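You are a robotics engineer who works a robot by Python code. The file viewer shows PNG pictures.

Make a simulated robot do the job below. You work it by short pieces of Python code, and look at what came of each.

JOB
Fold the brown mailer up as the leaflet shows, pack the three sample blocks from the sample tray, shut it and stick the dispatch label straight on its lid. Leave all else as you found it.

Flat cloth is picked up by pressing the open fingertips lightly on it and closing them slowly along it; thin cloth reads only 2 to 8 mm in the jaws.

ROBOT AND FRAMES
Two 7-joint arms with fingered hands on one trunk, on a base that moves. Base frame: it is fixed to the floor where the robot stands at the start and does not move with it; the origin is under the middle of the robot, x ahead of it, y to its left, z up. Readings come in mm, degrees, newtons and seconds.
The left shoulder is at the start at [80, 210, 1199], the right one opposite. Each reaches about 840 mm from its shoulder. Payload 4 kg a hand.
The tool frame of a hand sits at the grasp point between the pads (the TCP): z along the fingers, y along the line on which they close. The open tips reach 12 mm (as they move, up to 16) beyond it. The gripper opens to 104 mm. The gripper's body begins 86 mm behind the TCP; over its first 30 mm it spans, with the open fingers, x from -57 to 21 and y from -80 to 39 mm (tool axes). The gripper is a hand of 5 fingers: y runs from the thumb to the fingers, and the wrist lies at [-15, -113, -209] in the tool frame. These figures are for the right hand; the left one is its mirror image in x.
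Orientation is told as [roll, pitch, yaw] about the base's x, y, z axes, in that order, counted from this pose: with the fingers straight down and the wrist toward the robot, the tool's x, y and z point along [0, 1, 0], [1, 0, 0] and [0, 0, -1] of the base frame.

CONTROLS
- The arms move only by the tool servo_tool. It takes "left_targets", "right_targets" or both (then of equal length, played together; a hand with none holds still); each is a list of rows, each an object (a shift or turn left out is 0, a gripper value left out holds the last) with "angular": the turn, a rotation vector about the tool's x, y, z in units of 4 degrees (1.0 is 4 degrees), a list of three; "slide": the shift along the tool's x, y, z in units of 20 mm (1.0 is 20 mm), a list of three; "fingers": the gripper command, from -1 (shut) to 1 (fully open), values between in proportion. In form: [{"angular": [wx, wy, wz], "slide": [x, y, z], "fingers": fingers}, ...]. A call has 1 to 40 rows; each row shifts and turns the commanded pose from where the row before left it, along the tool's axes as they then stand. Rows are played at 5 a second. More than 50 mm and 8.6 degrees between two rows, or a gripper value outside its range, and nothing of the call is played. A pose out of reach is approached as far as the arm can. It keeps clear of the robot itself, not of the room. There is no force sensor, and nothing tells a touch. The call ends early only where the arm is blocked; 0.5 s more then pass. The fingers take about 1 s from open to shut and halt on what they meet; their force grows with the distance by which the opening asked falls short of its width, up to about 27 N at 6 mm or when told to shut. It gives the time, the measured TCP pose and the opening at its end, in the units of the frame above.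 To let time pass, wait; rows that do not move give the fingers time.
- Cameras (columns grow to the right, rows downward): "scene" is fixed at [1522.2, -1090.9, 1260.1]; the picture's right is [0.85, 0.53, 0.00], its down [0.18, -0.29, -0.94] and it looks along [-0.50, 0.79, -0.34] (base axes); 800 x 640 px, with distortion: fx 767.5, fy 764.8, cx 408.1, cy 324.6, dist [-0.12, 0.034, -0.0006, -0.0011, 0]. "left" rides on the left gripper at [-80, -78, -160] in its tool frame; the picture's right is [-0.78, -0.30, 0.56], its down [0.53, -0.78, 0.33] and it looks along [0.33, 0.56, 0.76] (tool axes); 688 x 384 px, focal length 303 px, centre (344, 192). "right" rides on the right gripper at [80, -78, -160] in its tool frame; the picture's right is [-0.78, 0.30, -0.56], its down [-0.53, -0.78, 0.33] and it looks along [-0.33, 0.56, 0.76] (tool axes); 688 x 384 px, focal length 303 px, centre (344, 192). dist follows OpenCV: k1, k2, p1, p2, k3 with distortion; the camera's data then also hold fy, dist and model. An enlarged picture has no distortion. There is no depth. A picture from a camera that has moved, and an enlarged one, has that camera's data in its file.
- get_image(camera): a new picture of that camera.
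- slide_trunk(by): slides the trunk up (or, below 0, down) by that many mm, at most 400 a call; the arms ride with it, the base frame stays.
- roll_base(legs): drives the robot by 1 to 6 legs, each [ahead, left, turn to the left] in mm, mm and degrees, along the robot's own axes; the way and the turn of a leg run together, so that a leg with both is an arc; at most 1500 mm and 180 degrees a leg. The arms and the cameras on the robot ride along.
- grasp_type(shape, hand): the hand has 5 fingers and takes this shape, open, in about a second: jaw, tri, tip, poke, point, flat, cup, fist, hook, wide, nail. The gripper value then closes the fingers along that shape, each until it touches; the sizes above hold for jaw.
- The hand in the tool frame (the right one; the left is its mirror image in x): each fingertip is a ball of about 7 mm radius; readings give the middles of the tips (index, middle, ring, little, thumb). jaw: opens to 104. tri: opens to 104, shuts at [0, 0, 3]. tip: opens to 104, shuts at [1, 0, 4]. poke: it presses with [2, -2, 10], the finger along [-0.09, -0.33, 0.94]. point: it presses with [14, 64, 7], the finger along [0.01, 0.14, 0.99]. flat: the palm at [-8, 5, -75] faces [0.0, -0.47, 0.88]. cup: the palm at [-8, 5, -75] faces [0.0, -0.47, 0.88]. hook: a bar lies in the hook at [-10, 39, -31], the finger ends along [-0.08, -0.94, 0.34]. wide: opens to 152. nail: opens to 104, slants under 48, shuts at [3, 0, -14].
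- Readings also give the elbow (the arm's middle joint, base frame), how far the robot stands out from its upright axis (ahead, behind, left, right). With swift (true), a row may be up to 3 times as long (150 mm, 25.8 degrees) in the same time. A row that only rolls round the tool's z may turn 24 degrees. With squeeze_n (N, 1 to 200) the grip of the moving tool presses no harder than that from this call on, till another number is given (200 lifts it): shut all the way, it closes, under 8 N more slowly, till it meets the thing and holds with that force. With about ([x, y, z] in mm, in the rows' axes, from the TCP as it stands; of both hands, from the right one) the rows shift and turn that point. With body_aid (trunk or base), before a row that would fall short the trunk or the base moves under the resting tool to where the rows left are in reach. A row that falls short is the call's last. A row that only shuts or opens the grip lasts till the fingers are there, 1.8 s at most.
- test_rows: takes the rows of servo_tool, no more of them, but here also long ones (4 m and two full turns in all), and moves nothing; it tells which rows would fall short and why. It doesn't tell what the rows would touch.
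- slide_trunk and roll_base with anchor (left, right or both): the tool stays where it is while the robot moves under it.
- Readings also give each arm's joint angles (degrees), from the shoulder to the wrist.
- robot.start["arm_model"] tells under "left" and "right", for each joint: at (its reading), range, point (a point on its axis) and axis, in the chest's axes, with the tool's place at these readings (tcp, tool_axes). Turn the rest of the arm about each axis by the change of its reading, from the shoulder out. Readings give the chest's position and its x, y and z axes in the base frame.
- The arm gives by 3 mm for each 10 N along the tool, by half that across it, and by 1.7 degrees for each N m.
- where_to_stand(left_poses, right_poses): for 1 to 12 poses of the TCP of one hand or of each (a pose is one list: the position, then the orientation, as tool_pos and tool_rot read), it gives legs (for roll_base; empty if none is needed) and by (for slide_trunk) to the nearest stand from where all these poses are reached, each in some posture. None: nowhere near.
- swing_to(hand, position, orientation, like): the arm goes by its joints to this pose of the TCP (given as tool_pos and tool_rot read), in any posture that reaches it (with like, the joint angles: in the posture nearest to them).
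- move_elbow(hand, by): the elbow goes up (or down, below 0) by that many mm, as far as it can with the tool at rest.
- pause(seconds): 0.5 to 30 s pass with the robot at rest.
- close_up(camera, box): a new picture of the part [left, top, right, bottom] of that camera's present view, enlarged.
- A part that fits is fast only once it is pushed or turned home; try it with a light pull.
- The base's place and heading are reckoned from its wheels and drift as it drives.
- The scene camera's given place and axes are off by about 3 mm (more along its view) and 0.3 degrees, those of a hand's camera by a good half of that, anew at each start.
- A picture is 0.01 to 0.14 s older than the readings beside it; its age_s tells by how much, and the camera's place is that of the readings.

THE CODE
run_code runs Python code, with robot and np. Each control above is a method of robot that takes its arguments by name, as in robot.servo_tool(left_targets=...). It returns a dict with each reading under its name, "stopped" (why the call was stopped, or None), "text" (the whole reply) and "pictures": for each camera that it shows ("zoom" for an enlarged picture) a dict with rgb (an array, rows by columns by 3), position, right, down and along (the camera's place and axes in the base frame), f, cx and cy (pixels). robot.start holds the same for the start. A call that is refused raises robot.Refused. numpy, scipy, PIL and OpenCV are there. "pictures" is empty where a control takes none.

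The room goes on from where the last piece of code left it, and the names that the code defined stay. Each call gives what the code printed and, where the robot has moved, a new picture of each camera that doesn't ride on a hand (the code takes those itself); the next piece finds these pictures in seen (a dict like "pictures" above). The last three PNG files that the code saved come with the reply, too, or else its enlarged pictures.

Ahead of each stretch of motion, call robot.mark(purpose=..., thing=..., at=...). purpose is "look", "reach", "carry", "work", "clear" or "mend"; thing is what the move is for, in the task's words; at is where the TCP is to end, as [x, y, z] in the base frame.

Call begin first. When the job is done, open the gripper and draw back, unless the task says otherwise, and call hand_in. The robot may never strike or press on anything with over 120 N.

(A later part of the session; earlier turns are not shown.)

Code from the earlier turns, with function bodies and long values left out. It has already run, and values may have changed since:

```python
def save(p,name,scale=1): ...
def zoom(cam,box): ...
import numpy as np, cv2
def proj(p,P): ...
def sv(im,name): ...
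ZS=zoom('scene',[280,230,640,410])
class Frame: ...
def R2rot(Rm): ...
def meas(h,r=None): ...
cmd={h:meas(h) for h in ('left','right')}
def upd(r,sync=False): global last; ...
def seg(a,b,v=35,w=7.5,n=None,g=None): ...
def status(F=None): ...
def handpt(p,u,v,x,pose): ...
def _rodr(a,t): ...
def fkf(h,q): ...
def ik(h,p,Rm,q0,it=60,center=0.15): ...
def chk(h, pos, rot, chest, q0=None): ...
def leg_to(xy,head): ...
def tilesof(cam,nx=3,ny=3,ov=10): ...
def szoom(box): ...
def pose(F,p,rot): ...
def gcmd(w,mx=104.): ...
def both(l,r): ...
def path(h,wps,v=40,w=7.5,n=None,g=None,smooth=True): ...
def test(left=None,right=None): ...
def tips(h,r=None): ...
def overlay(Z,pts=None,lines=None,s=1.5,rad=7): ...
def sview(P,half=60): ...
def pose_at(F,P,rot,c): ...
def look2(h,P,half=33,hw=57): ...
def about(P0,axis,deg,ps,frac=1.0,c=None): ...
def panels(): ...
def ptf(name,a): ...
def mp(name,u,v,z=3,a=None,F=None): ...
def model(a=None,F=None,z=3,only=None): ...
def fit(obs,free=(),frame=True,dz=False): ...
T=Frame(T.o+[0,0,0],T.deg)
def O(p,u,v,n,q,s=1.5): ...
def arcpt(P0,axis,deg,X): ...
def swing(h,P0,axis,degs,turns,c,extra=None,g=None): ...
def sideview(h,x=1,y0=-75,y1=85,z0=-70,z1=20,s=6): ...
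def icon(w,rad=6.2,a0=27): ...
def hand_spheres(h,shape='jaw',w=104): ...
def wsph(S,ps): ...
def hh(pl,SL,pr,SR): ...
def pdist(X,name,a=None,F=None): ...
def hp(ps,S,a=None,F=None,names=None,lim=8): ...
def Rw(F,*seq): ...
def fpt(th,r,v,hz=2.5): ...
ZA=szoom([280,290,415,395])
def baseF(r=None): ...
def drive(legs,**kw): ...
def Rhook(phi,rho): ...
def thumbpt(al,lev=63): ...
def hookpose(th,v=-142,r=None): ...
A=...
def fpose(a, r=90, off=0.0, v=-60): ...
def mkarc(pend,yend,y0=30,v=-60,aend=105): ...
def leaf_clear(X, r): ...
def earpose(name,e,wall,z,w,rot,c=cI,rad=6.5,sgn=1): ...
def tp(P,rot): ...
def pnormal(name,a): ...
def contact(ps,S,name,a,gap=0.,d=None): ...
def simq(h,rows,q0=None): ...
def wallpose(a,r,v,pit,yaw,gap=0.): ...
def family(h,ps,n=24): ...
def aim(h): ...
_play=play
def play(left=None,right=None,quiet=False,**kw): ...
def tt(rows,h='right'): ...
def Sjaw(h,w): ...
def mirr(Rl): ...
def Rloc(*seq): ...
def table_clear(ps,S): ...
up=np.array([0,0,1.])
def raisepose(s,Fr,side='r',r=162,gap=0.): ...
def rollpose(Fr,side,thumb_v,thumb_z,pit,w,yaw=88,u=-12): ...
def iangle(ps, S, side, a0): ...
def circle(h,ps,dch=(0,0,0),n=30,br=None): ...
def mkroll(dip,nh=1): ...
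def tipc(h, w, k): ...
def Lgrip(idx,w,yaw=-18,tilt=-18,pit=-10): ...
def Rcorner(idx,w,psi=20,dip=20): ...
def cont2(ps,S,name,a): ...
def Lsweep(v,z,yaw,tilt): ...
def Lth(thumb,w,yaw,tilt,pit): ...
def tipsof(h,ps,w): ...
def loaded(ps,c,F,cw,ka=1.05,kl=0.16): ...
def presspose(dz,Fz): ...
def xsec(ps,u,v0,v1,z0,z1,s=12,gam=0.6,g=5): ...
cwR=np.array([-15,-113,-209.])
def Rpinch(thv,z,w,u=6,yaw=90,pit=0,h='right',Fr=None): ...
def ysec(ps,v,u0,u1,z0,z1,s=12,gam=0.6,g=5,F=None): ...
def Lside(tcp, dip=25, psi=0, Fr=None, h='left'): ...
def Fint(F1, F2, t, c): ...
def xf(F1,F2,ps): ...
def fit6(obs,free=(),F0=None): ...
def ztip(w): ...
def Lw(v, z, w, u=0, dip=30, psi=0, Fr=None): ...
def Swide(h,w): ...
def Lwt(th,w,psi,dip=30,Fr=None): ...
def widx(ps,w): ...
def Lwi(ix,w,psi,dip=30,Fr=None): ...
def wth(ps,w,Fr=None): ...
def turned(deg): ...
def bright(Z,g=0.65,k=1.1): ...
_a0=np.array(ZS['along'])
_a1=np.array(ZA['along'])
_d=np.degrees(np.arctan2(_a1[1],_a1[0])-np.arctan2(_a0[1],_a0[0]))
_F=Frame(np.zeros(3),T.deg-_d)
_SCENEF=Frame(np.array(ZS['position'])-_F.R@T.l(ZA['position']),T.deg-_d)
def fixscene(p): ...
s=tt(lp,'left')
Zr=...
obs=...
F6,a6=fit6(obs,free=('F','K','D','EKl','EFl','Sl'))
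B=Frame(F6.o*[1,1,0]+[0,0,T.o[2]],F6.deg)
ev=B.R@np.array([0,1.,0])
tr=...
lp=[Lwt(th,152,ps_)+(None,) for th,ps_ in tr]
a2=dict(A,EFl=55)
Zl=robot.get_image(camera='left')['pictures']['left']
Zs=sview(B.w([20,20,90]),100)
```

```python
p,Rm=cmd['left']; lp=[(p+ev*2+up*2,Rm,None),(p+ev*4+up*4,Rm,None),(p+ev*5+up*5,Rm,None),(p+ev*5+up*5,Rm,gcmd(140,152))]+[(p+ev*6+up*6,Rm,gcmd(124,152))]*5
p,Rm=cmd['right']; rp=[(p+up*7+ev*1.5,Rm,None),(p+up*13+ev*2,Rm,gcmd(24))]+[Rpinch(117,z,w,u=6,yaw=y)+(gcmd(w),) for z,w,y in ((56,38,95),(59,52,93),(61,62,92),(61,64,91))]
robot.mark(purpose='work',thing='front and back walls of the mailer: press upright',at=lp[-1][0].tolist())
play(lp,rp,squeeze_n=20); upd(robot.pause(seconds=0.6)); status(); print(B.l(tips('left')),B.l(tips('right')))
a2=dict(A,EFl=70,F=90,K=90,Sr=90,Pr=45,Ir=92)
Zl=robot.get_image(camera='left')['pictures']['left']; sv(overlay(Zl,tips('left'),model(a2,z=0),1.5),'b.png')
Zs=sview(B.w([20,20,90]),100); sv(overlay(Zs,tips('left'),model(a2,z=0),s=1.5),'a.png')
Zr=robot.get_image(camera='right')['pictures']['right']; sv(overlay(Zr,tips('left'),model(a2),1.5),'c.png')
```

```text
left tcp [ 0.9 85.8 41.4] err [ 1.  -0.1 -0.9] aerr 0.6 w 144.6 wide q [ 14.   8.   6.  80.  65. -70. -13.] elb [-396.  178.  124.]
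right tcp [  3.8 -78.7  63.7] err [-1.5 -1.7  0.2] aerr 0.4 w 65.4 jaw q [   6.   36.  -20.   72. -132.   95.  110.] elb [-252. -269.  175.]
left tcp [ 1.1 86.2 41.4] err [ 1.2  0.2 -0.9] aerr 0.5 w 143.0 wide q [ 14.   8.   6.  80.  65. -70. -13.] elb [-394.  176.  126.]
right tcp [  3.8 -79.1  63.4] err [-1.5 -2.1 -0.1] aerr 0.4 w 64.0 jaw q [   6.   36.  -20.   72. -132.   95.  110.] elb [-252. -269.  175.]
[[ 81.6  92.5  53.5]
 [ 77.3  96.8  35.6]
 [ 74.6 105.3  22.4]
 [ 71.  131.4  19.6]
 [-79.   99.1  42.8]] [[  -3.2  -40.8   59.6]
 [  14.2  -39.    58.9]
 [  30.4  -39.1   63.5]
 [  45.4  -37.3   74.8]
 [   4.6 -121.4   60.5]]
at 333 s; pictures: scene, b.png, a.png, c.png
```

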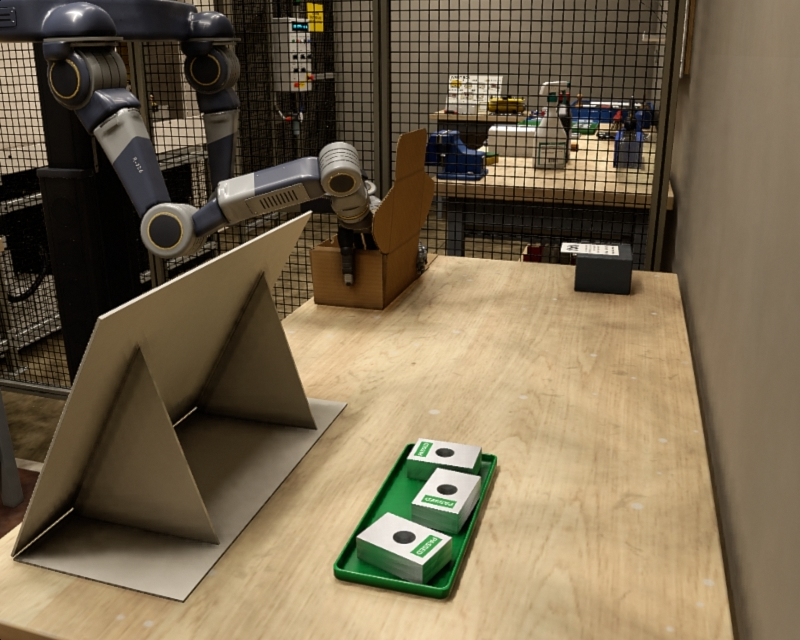

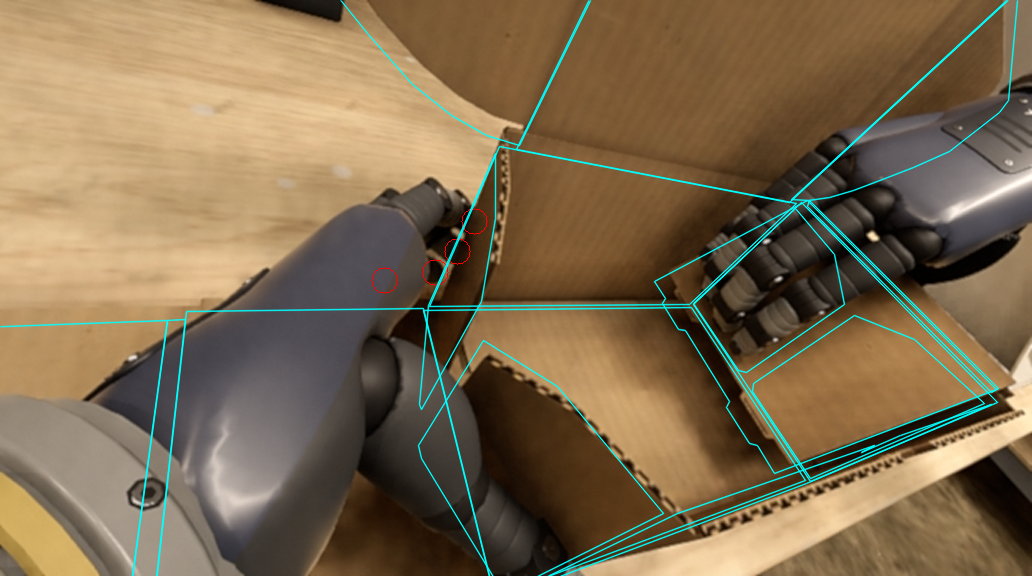

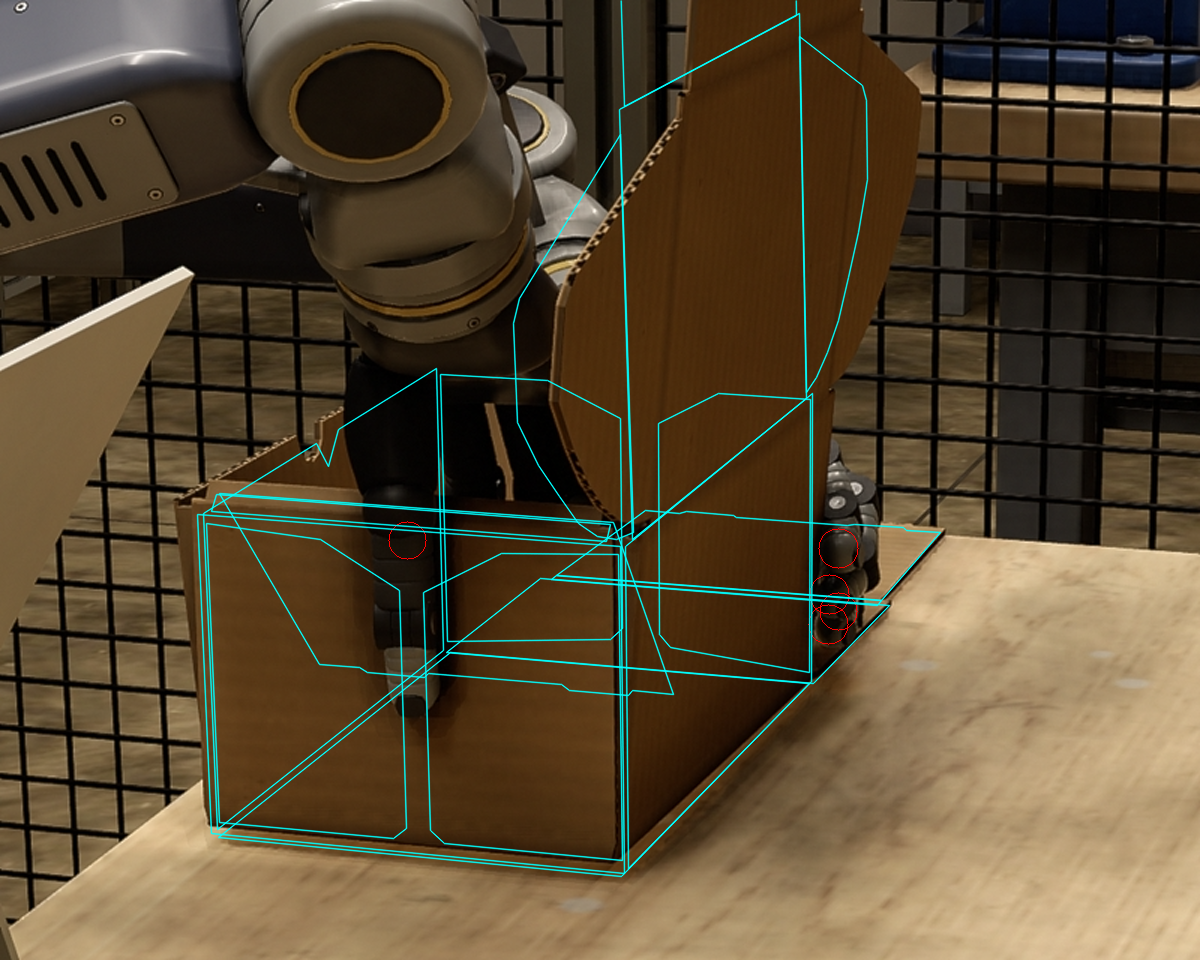

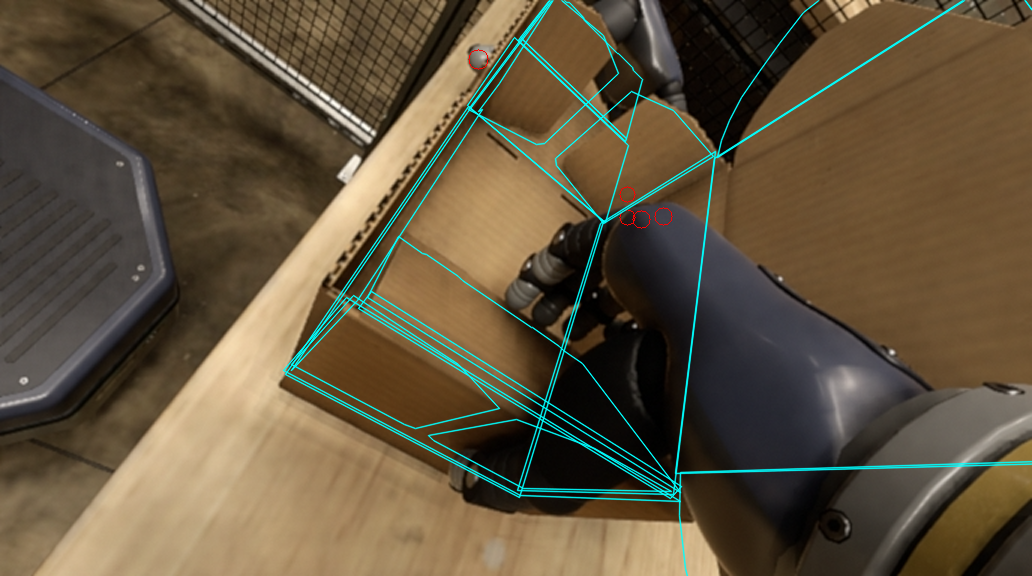

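```python
p,Rm=cmd['left']
play(left=[(p,Rm,gcmd(110,152))]*2,squeeze_n=200); print(B.l(tips('left'))[[0,1,4]]); upd(robot.pause(seconds=0.7)); status(); print(B.l(tips('left')),B.l(tips('right')))
Zl=robot.get_image(camera='left')['pictures']['left']; sv(overlay(Zl,tips('left'),model(a2,z=0),1.5),'b.png')
Zs=sview(B.w([20,20,90]),100); sv(overlay(Zs,None,None,s=1.5),'a.png')
Zr=robot.get_image(camera='right')['pictures']['right']; sv(overlay(Zr,tips('left'),None,1.5),'c.png')
```

```text
left tcp [ 1.7 87.6 42.1] err [ 1.8  1.6 -0.2] aerr 0.5 w 144.8 wide q [ 14.   8.   6.  80.  65. -70. -13.] elb [-394.  176.  126.]
right tcp [  4.2 -79.8  63.8] err [-1.1 -2.8  0.3] aerr 0.4 w 63.5 jaw q [   6.   36.  -20.   72. -132.   95.  110.] elb [-255. -272.  175.]
[[ 81.3  95.   54.2]
 [ 77.8  98.2  36.3]
 [-78.  100.6  44. ]]
left tcp [ 1.7 87.8 42. ] err [ 1.8  1.8 -0.3] aerr 0.5 w 144.8 wide q [ 14.   8.   6.  80.  65. -70. -13.] elb [-394.  176.  126.]
right tcp [  4.4 -80.1  63.8] err [-0.9 -3.1  0.3] aerr 0.4 w 63.1 jaw q [   6.   36.  -20.   72. -132.   95.  110.] elb [-255. -272.  175.]
[[ 81.4  95.2  54.1]
 [ 77.9  98.4  36.2]
 [ 75.2 106.9  23. ]
 [ 71.6 133.   20.2]
 [-77.9 100.8  43.9]] [[  -2.5  -41.8   59.9]
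 [  14.9  -40.1   59.2]
 [  31.1  -40.2   63.9]
 [  46.1  -38.4   75.1]
 [   5.7 -119.9   61.3]]
at 335 s; pictures: scene, b.png, a.png, c.png
```

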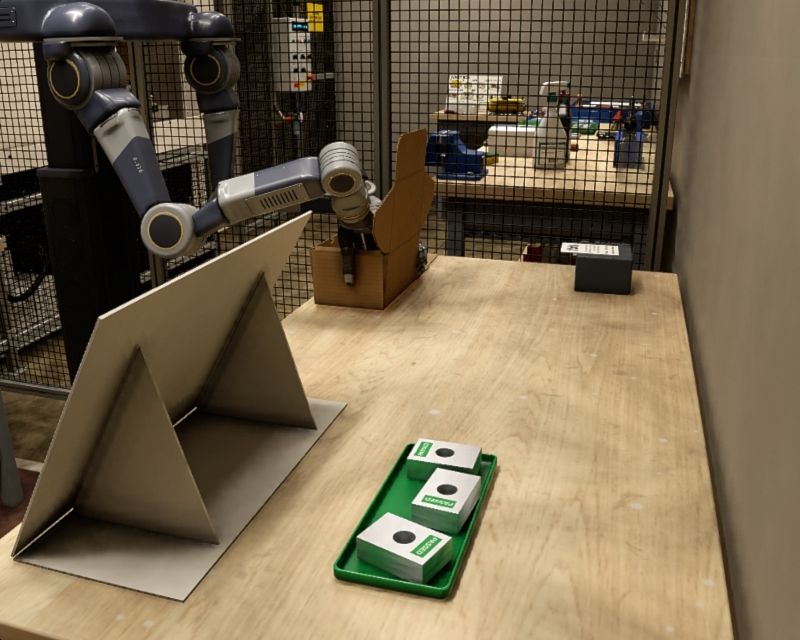

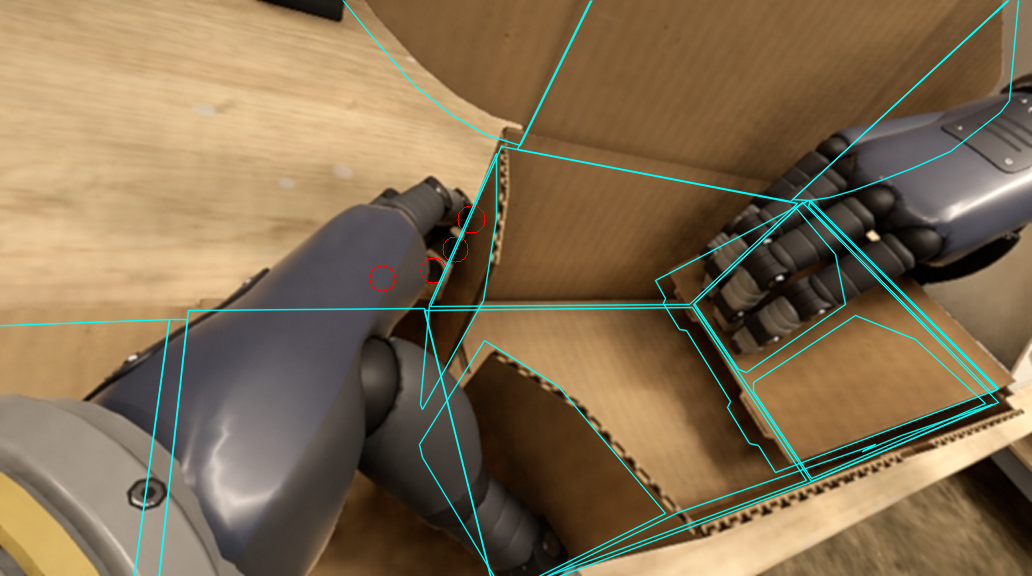

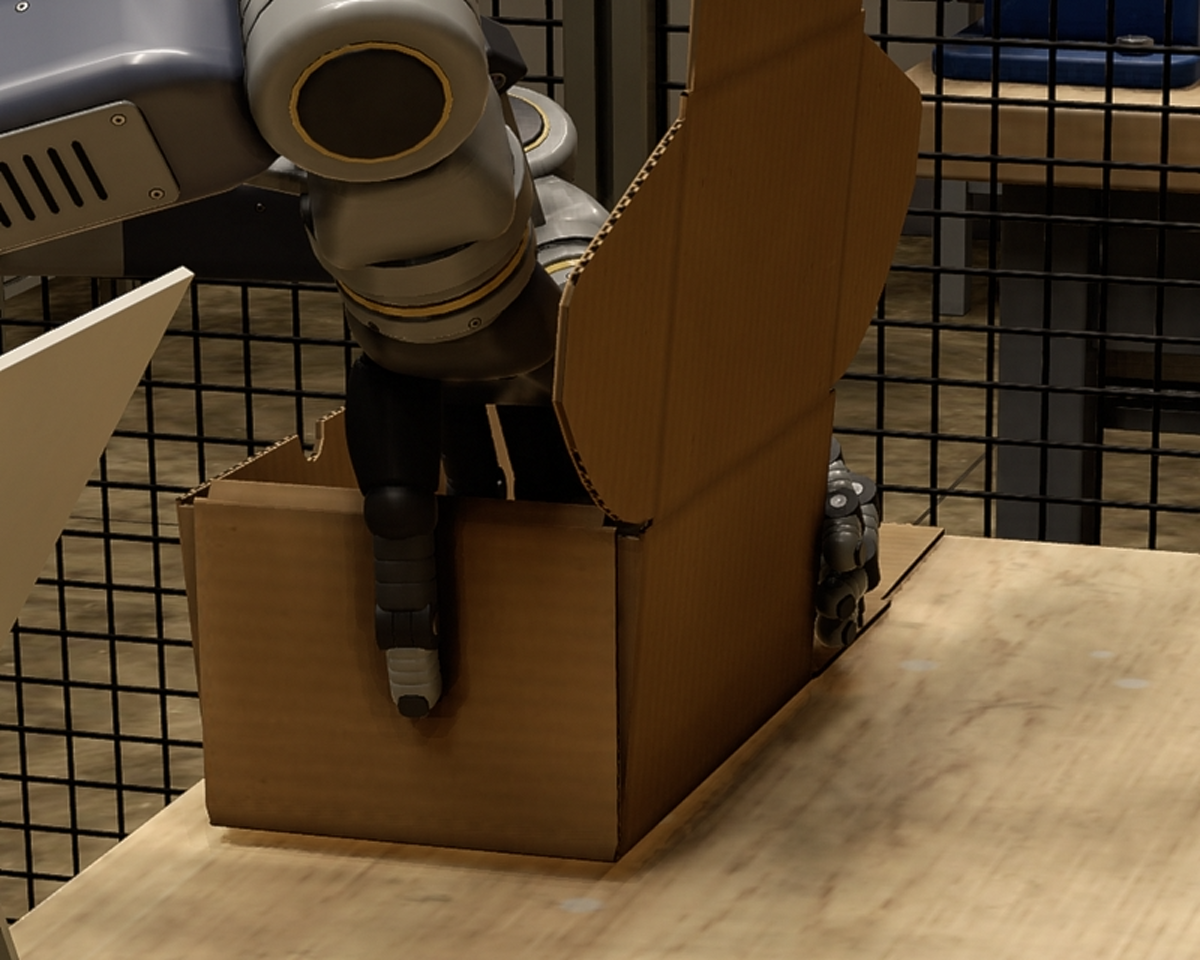

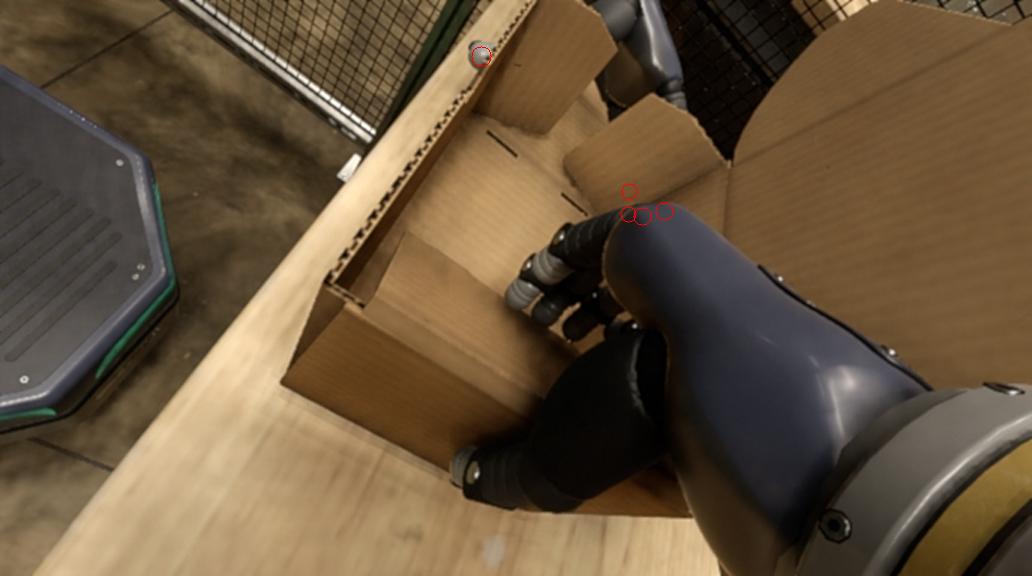

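```python
tr=[(118,54,64),(118,47,62),(118,42,58),(118,39,53),(118,38,47),(118,38,41),(118,38,35),(118,38,29),(118,38,24),(118,38,19),(118,38,15),(118,38,12),(118,38,10)]
rp=[Rpinch(thv,z,w,u=6,yaw=90.5)+(gcmd(w if k<4 else w-6) if k<11 else -1,) for k,(thv,z,w) in enumerate(tr)]; rp+=[rp[-1][:2]+(None,)]*3
s=tt(rp); print(s)
if 'every' in s:
    robot.mark(purpose='work',thing='right inner side panel: pinch its tabs into the slots',at=rp[-1][0].tolist())
    play(right=rp,squeeze_n=200); print(B.l(tips('left')),B.l(tips('right')))
    Zl=robot.get_image(camera='left')['pictures']['left']; c=proj(Zl,B.w([0,-100,30]))[0]; save(bright(zoom('left',[c[0]-85,c[1]-70,c[0]+85,c[1]+70])),'b.png',1.5)
    Zs=sview(B.w([0,-100,60]),55); save(Zs,'a.png',1.3)
    Zr=robot.get_image(camera='right')['pictures']['right']; c=proj(Zr,B.w([-68,-106,102]))[0]; save(zoom('right',[c[0]-45,c[1]-25,c[0]+45,c[1]+25]),'c.png',1.2)
```

```text
every row is in reach
left tcp [ 0.7 88.2 41.5] err [ 0.8  2.2 -0.8] aerr 0.9 w 143.5 wide q [ 14.   8.   6.  80.  65. -71. -14.] elb [-395.  177.  126.]
right tcp [   6.4 -106.8   44.2] err [ 0.5 -1.8  3.7] aerr 0.3 w 12.8 jaw q [   9.   35.  -20.   70. -132.   94.  106.] elb [-262. -277.  167.]
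[[ 82.8  94.5  53.9]
 [ 76.6  98.1  36.1]
 [ 74.4 107.2  22.7]
 [ 70.9 132.9  19.8]
 [-79.  101.3  44.3]] [[   1.4  -98.1   42.1]
 [  16.6  -96.7   42.6]
 [  35.3  -96.4   44.3]
 [  49.2  -95.    56.5]
 [   7.5 -116.7   43.3]]
at 338 s; pictures: scene, b.png, a.png, c.png
```

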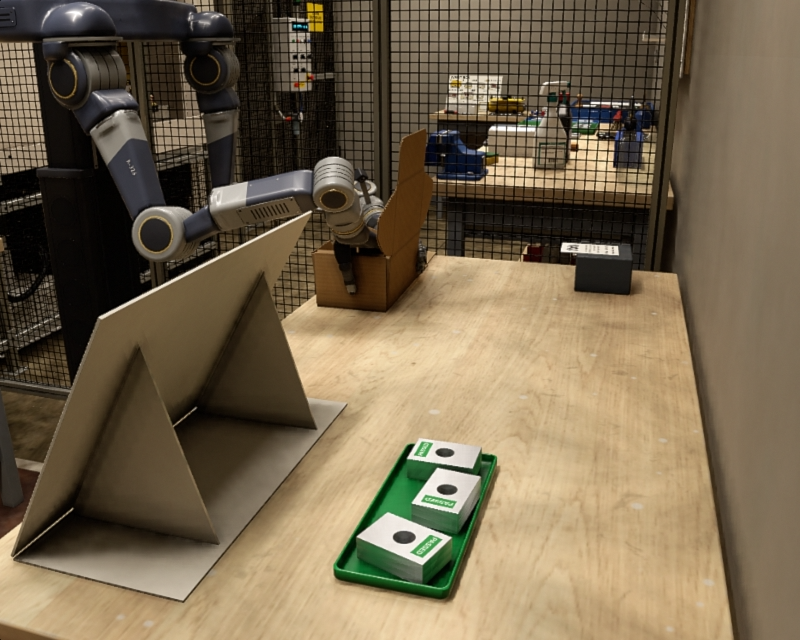

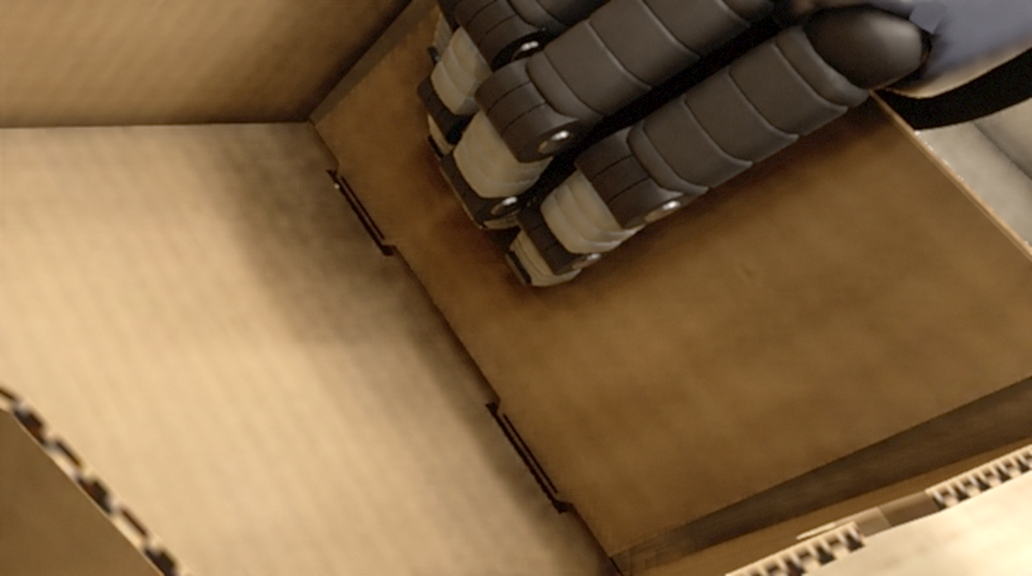

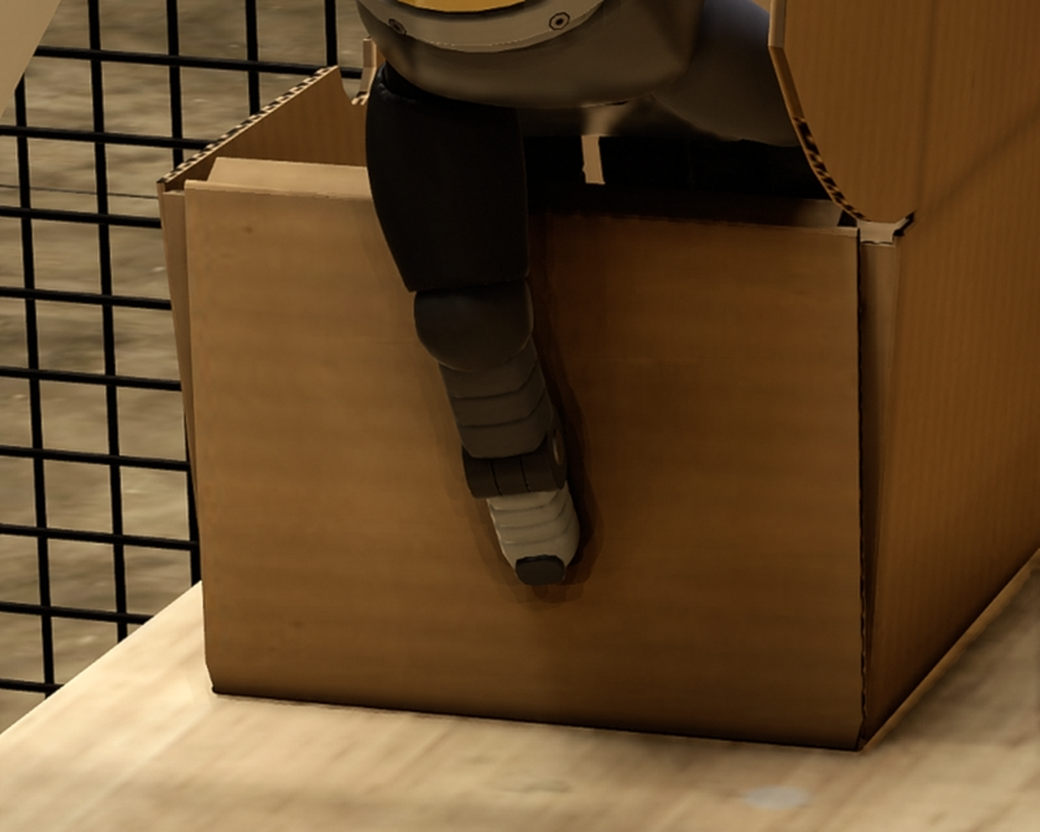

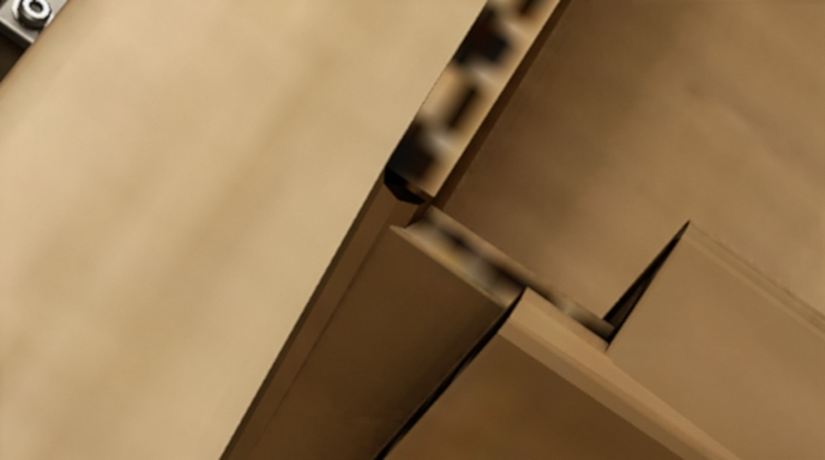

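```python
def tabview(cam='left',side=-1,u=-35,name='b.png',F=None):
    F=F or B; Z=robot.get_image(camera=cam)['pictures'][cam]; c=proj(Z,F.w([u,side*100,4]))[0]
    Zz=zoom(cam,[c[0]-32,c[1]-22,c[0]+32,c[1]+22]); Zb=bright(Zz,0.55,1.15)
    im=ysec([Zb],side*100,u-30,u+30,-10,15,16,gam=1,F=F); sv(im,name); return Zb
Zb=tabview(); save(Zb,'a.png',1.5); tabview(u=35,name='c.png')
```

```text
at 338 s; pictures: b.png, a.png, c.png
```

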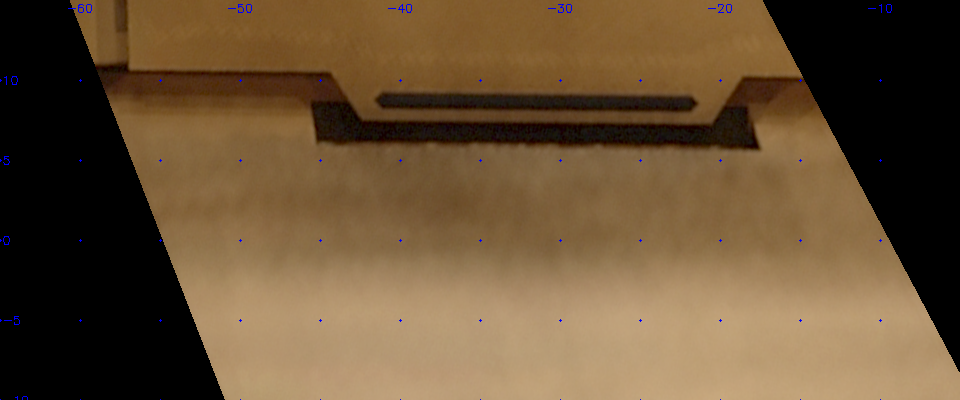

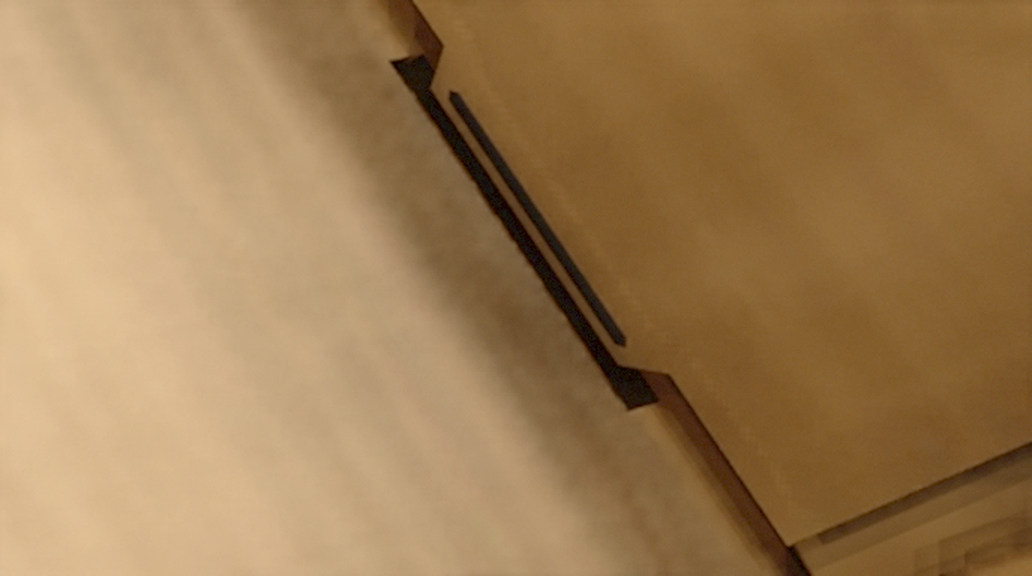

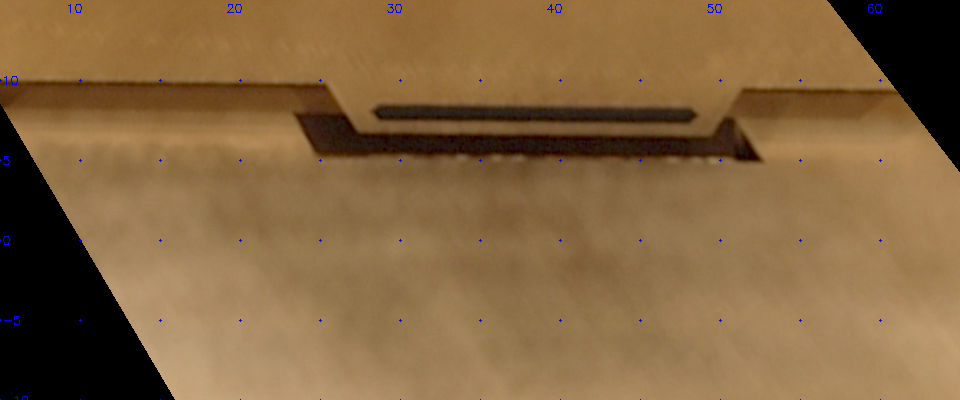

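```python
pR0=(B.w([6,-106.5,40.5]),cmd['right'][1]); cp=np.array([-10,2,-40.])
def Rpress(z,Fz,ka=0.9,kl=0.35): return loaded((pR0[0]+up*(z-40.5),pR0[1]),cp,-up*Fz,cwR,ka,kl)+(None,)
rp=[Rpress(z,Fz) for z,Fz in ((42,10),(40,17),(37,23),(34,28),(32,33),(31,38),(31,38))]
for r in rp[::2]: print(B.l(r[0]),R2rot(B.R.T@r[1]))
robot.mark(purpose='work',thing='right inner side panel: press its tabs into the slots',at=B.w([6,-106.5,31]).tolist())
_play(right=rp); print(B.l(tips('right')),R2rot(B.R.T@meas('right')[1]))
tabview(); Zs=sview(B.w([0,-100,60]),55); save(Zs,'a.png',1.3)
```

```text
[   6.2 -110.3   36.5] [-0.   1.  90.5]
[   6.5 -115.3   24.4] [-0.1  2.4 90.5]
[   6.7 -119.1   14.1] [-0.1  3.4 90.5]
[   6.8 -121.1   10.4] [-0.2  3.9 90.5]
left tcp [-0.2 87.1 43. ] err [-0.1  1.1  0.7] aerr 0.5 w 143.4 wide q [ 13.   8.   6.  80.  65. -70. -13.] elb [-392.  176.  122.]
right tcp [   8.1 -112.8   27.6] err [ 1.3  8.3 17.2] aerr 1.9 w 14.5 jaw q [  10.   34.  -22.   69. -134.   92.  104.] elb [-264. -283.  166.]
[[   1.8 -100.8   23. ]
 [  19.2 -100.2   25.3]
 [  35.7  -99.6   27.4]
 [  50.1  -97.8   40.4]
 [   9.  -118.8   27.5]] [-1.7  3.  90.9]
at 340 s; pictures: scene, b.png, a.png
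```

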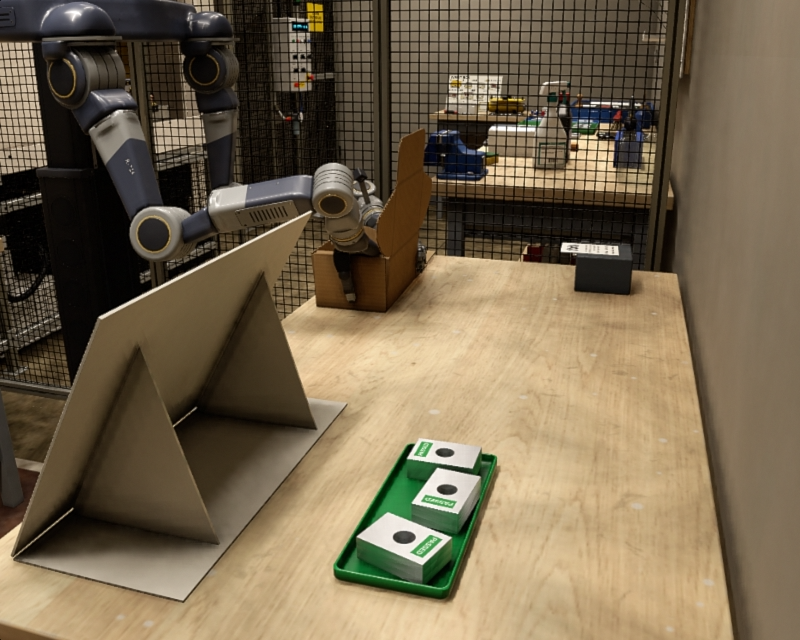

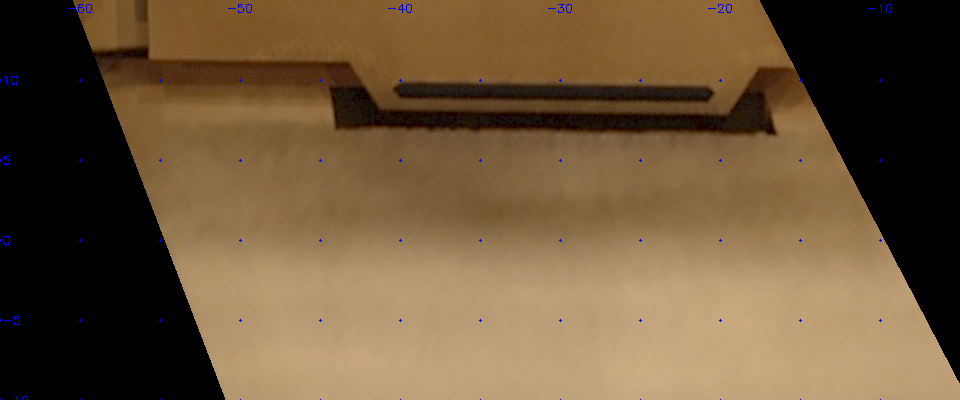

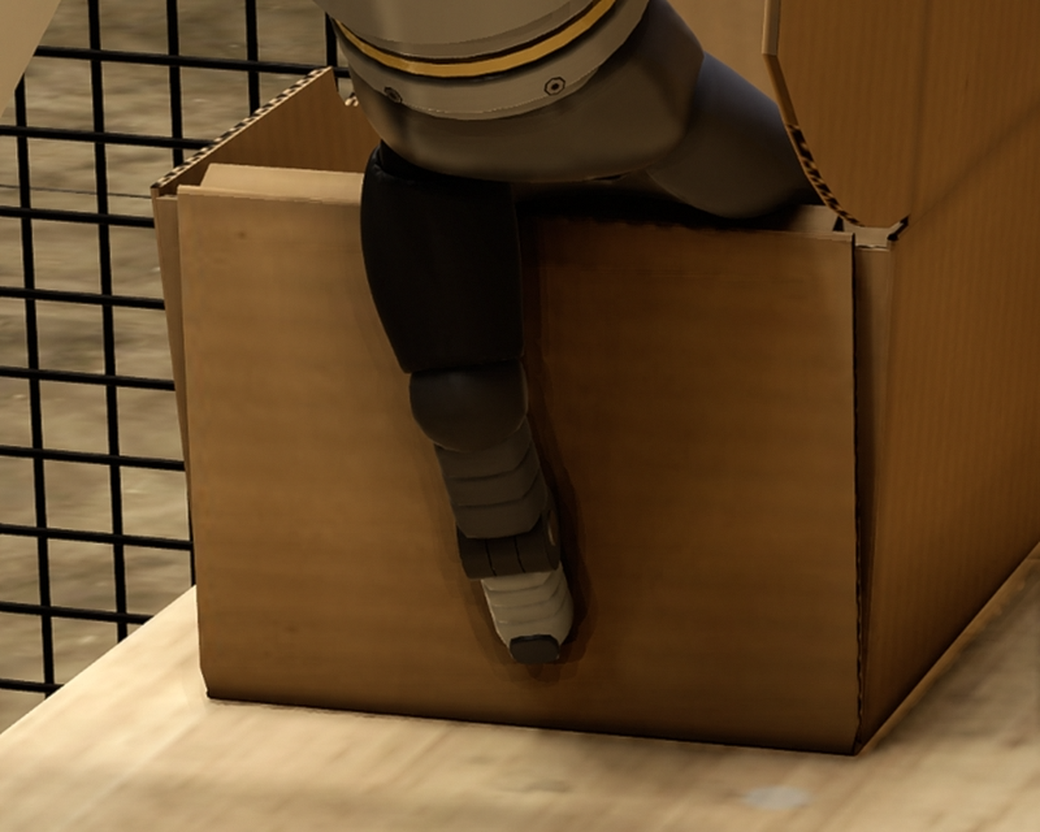

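```python
p,Rm=cmd['right']; rp=[(p-up*d+ev*d*0.1,Rm,None) for d in (3,6,9,12,12)]
_play(right=rp); print(B.l(tips('right')),R2rot(B.R.T@meas('right')[1]))
tabview(); Zs=sview(B.w([0,-100,60]),55); save(Zs,'a.png',1.3)
Zr=robot.get_image(camera='right')['pictures']['right']; c=proj(Zr,B.w([-55,-108,102]))[0]; save(bright(zoom('right',[c[0]-80,c[1]-45,c[0]+80,c[1]+45])),'c.png',1.5)
```

```text
left tcp [-0.1 89.  44.9] err [0.  3.1 2.6] aerr 0.7 w 133.3 wide q [ 14.   8.   6.  80.  65. -70. -13.] elb [-392.  176.  122.]
right tcp [   9.4 -113.    24.3] err [ 2.6  6.9 25.9] aerr 2.3 w 14.6 jaw q [  10.   34.  -22.   68. -135.   91.  103.] elb [-266. -281.  167.]
[[   3.2 -101.1   19.6]
 [  20.5 -100.5   22.1]
 [  37.   -99.9   24.3]
 [  51.8  -99.6   38. ]
 [   9.8 -119.2   25. ]] [-2.3  3.2 90.8]
at 342 s; pictures: scene, b.png, a.png, c.png
```

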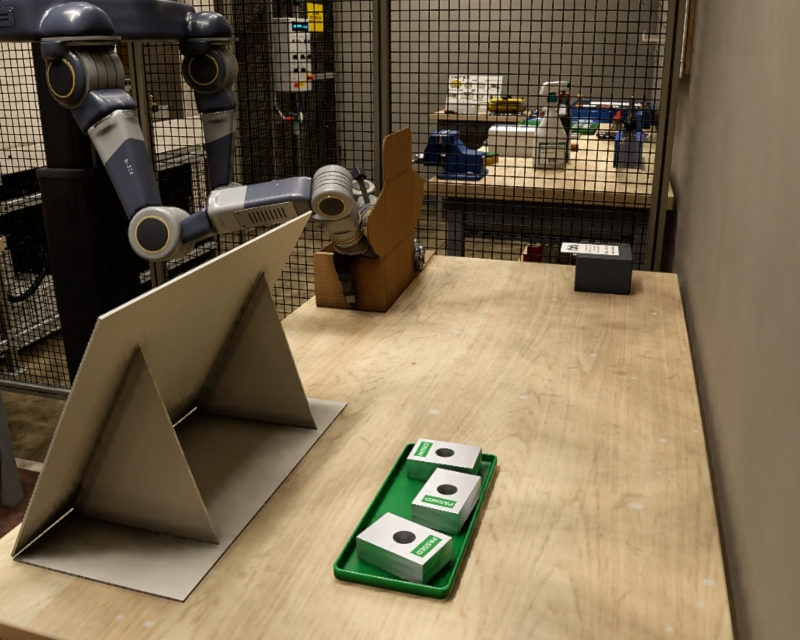

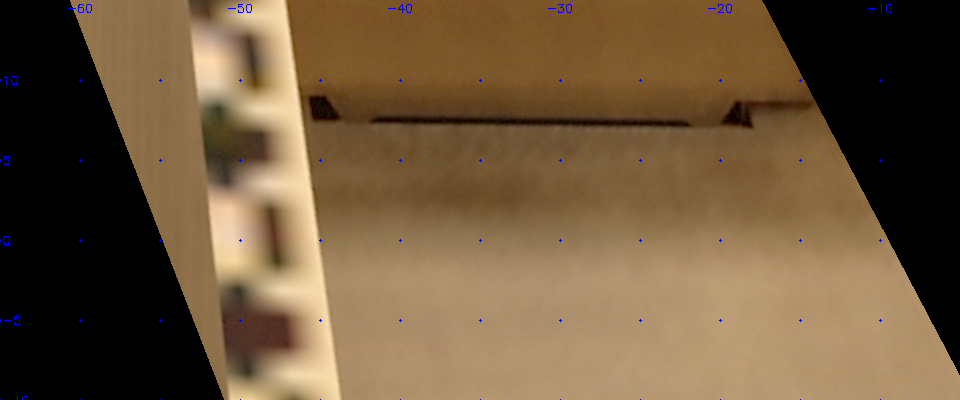

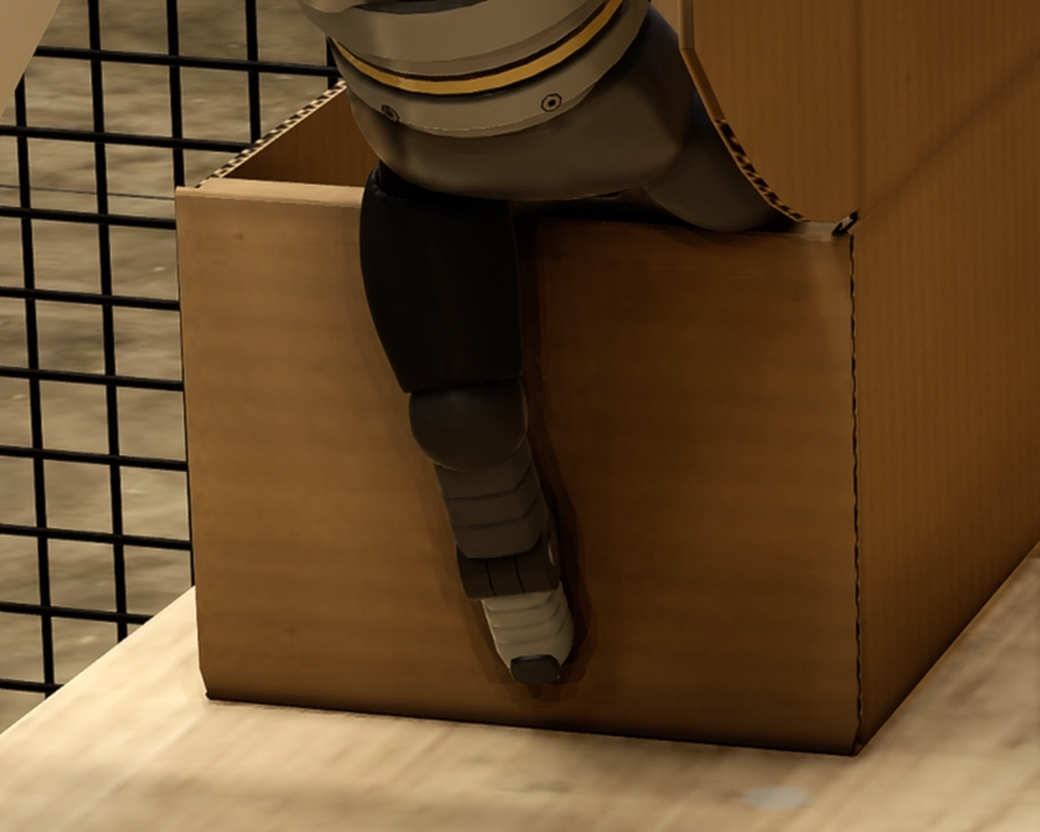

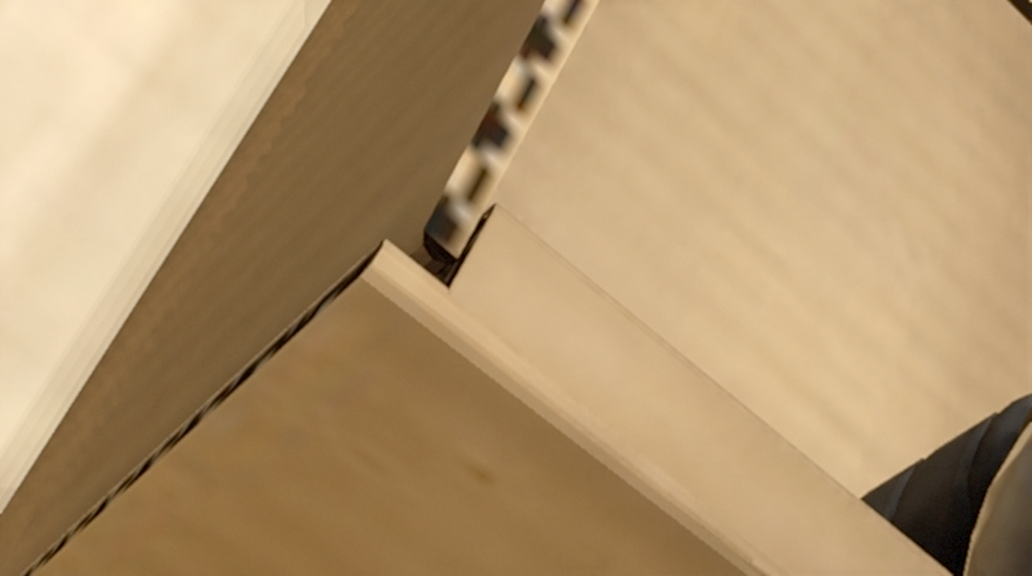

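```python
p,Rm=cmd['right']; free=(B.w([8,-109.5,33]),B.R@Rloc(('y',1),('z',90.5)))
rp=[(p,Rm,gcmd(26))]+seg(cmd['right'],free,n=4)+[free+(None,)]
robot.mark(purpose='work',thing='right side wall: try whether the tabs hold',at=free[0].tolist())
play(right=rp); print(B.l(tips('right')),B.l(tips('left')))
tabview(u=35); Zs=sview(B.w([0,-100,60]),55); save(Zs,'a.png',1.3)
Zl=robot.get_image(camera='left')['pictures']['left']; sv(overlay(Zl,tips('right'),None,1.5),'c.png')
```

```text
left tcp [ 2.  85.4 42.9] err [ 2.2 -0.6  0.6] aerr 0.4 w 128.2 wide q [ 13.   8.   6.  80.  65. -70. -13.] elb [-397.  176.  125.]
right tcp [   7.8 -109.1   32.3] err [-0.2  0.4 -0.7] aerr 0.4 w 26.1 jaw q [   9.   34.  -21.   69. -133.   93.  105.] elb [-264. -280.  167.]
[[   1.1  -90.6   28.1]
 [  19.   -89.4   27.8]
 [  35.3  -90.1   31.8]
 [  51.   -86.7   44.5]
 [   7.8 -130.7   30.2]] [[ 73.9  88.3  52. ]
 [ 72.9  91.7  34.7]
 [ 68.4 101.1  20.9]
 [ 66.3 127.1  18.2]
 [-70.   91.8  42.6]]
at 344 s; pictures: scene, b.png, a.png, c.png
```

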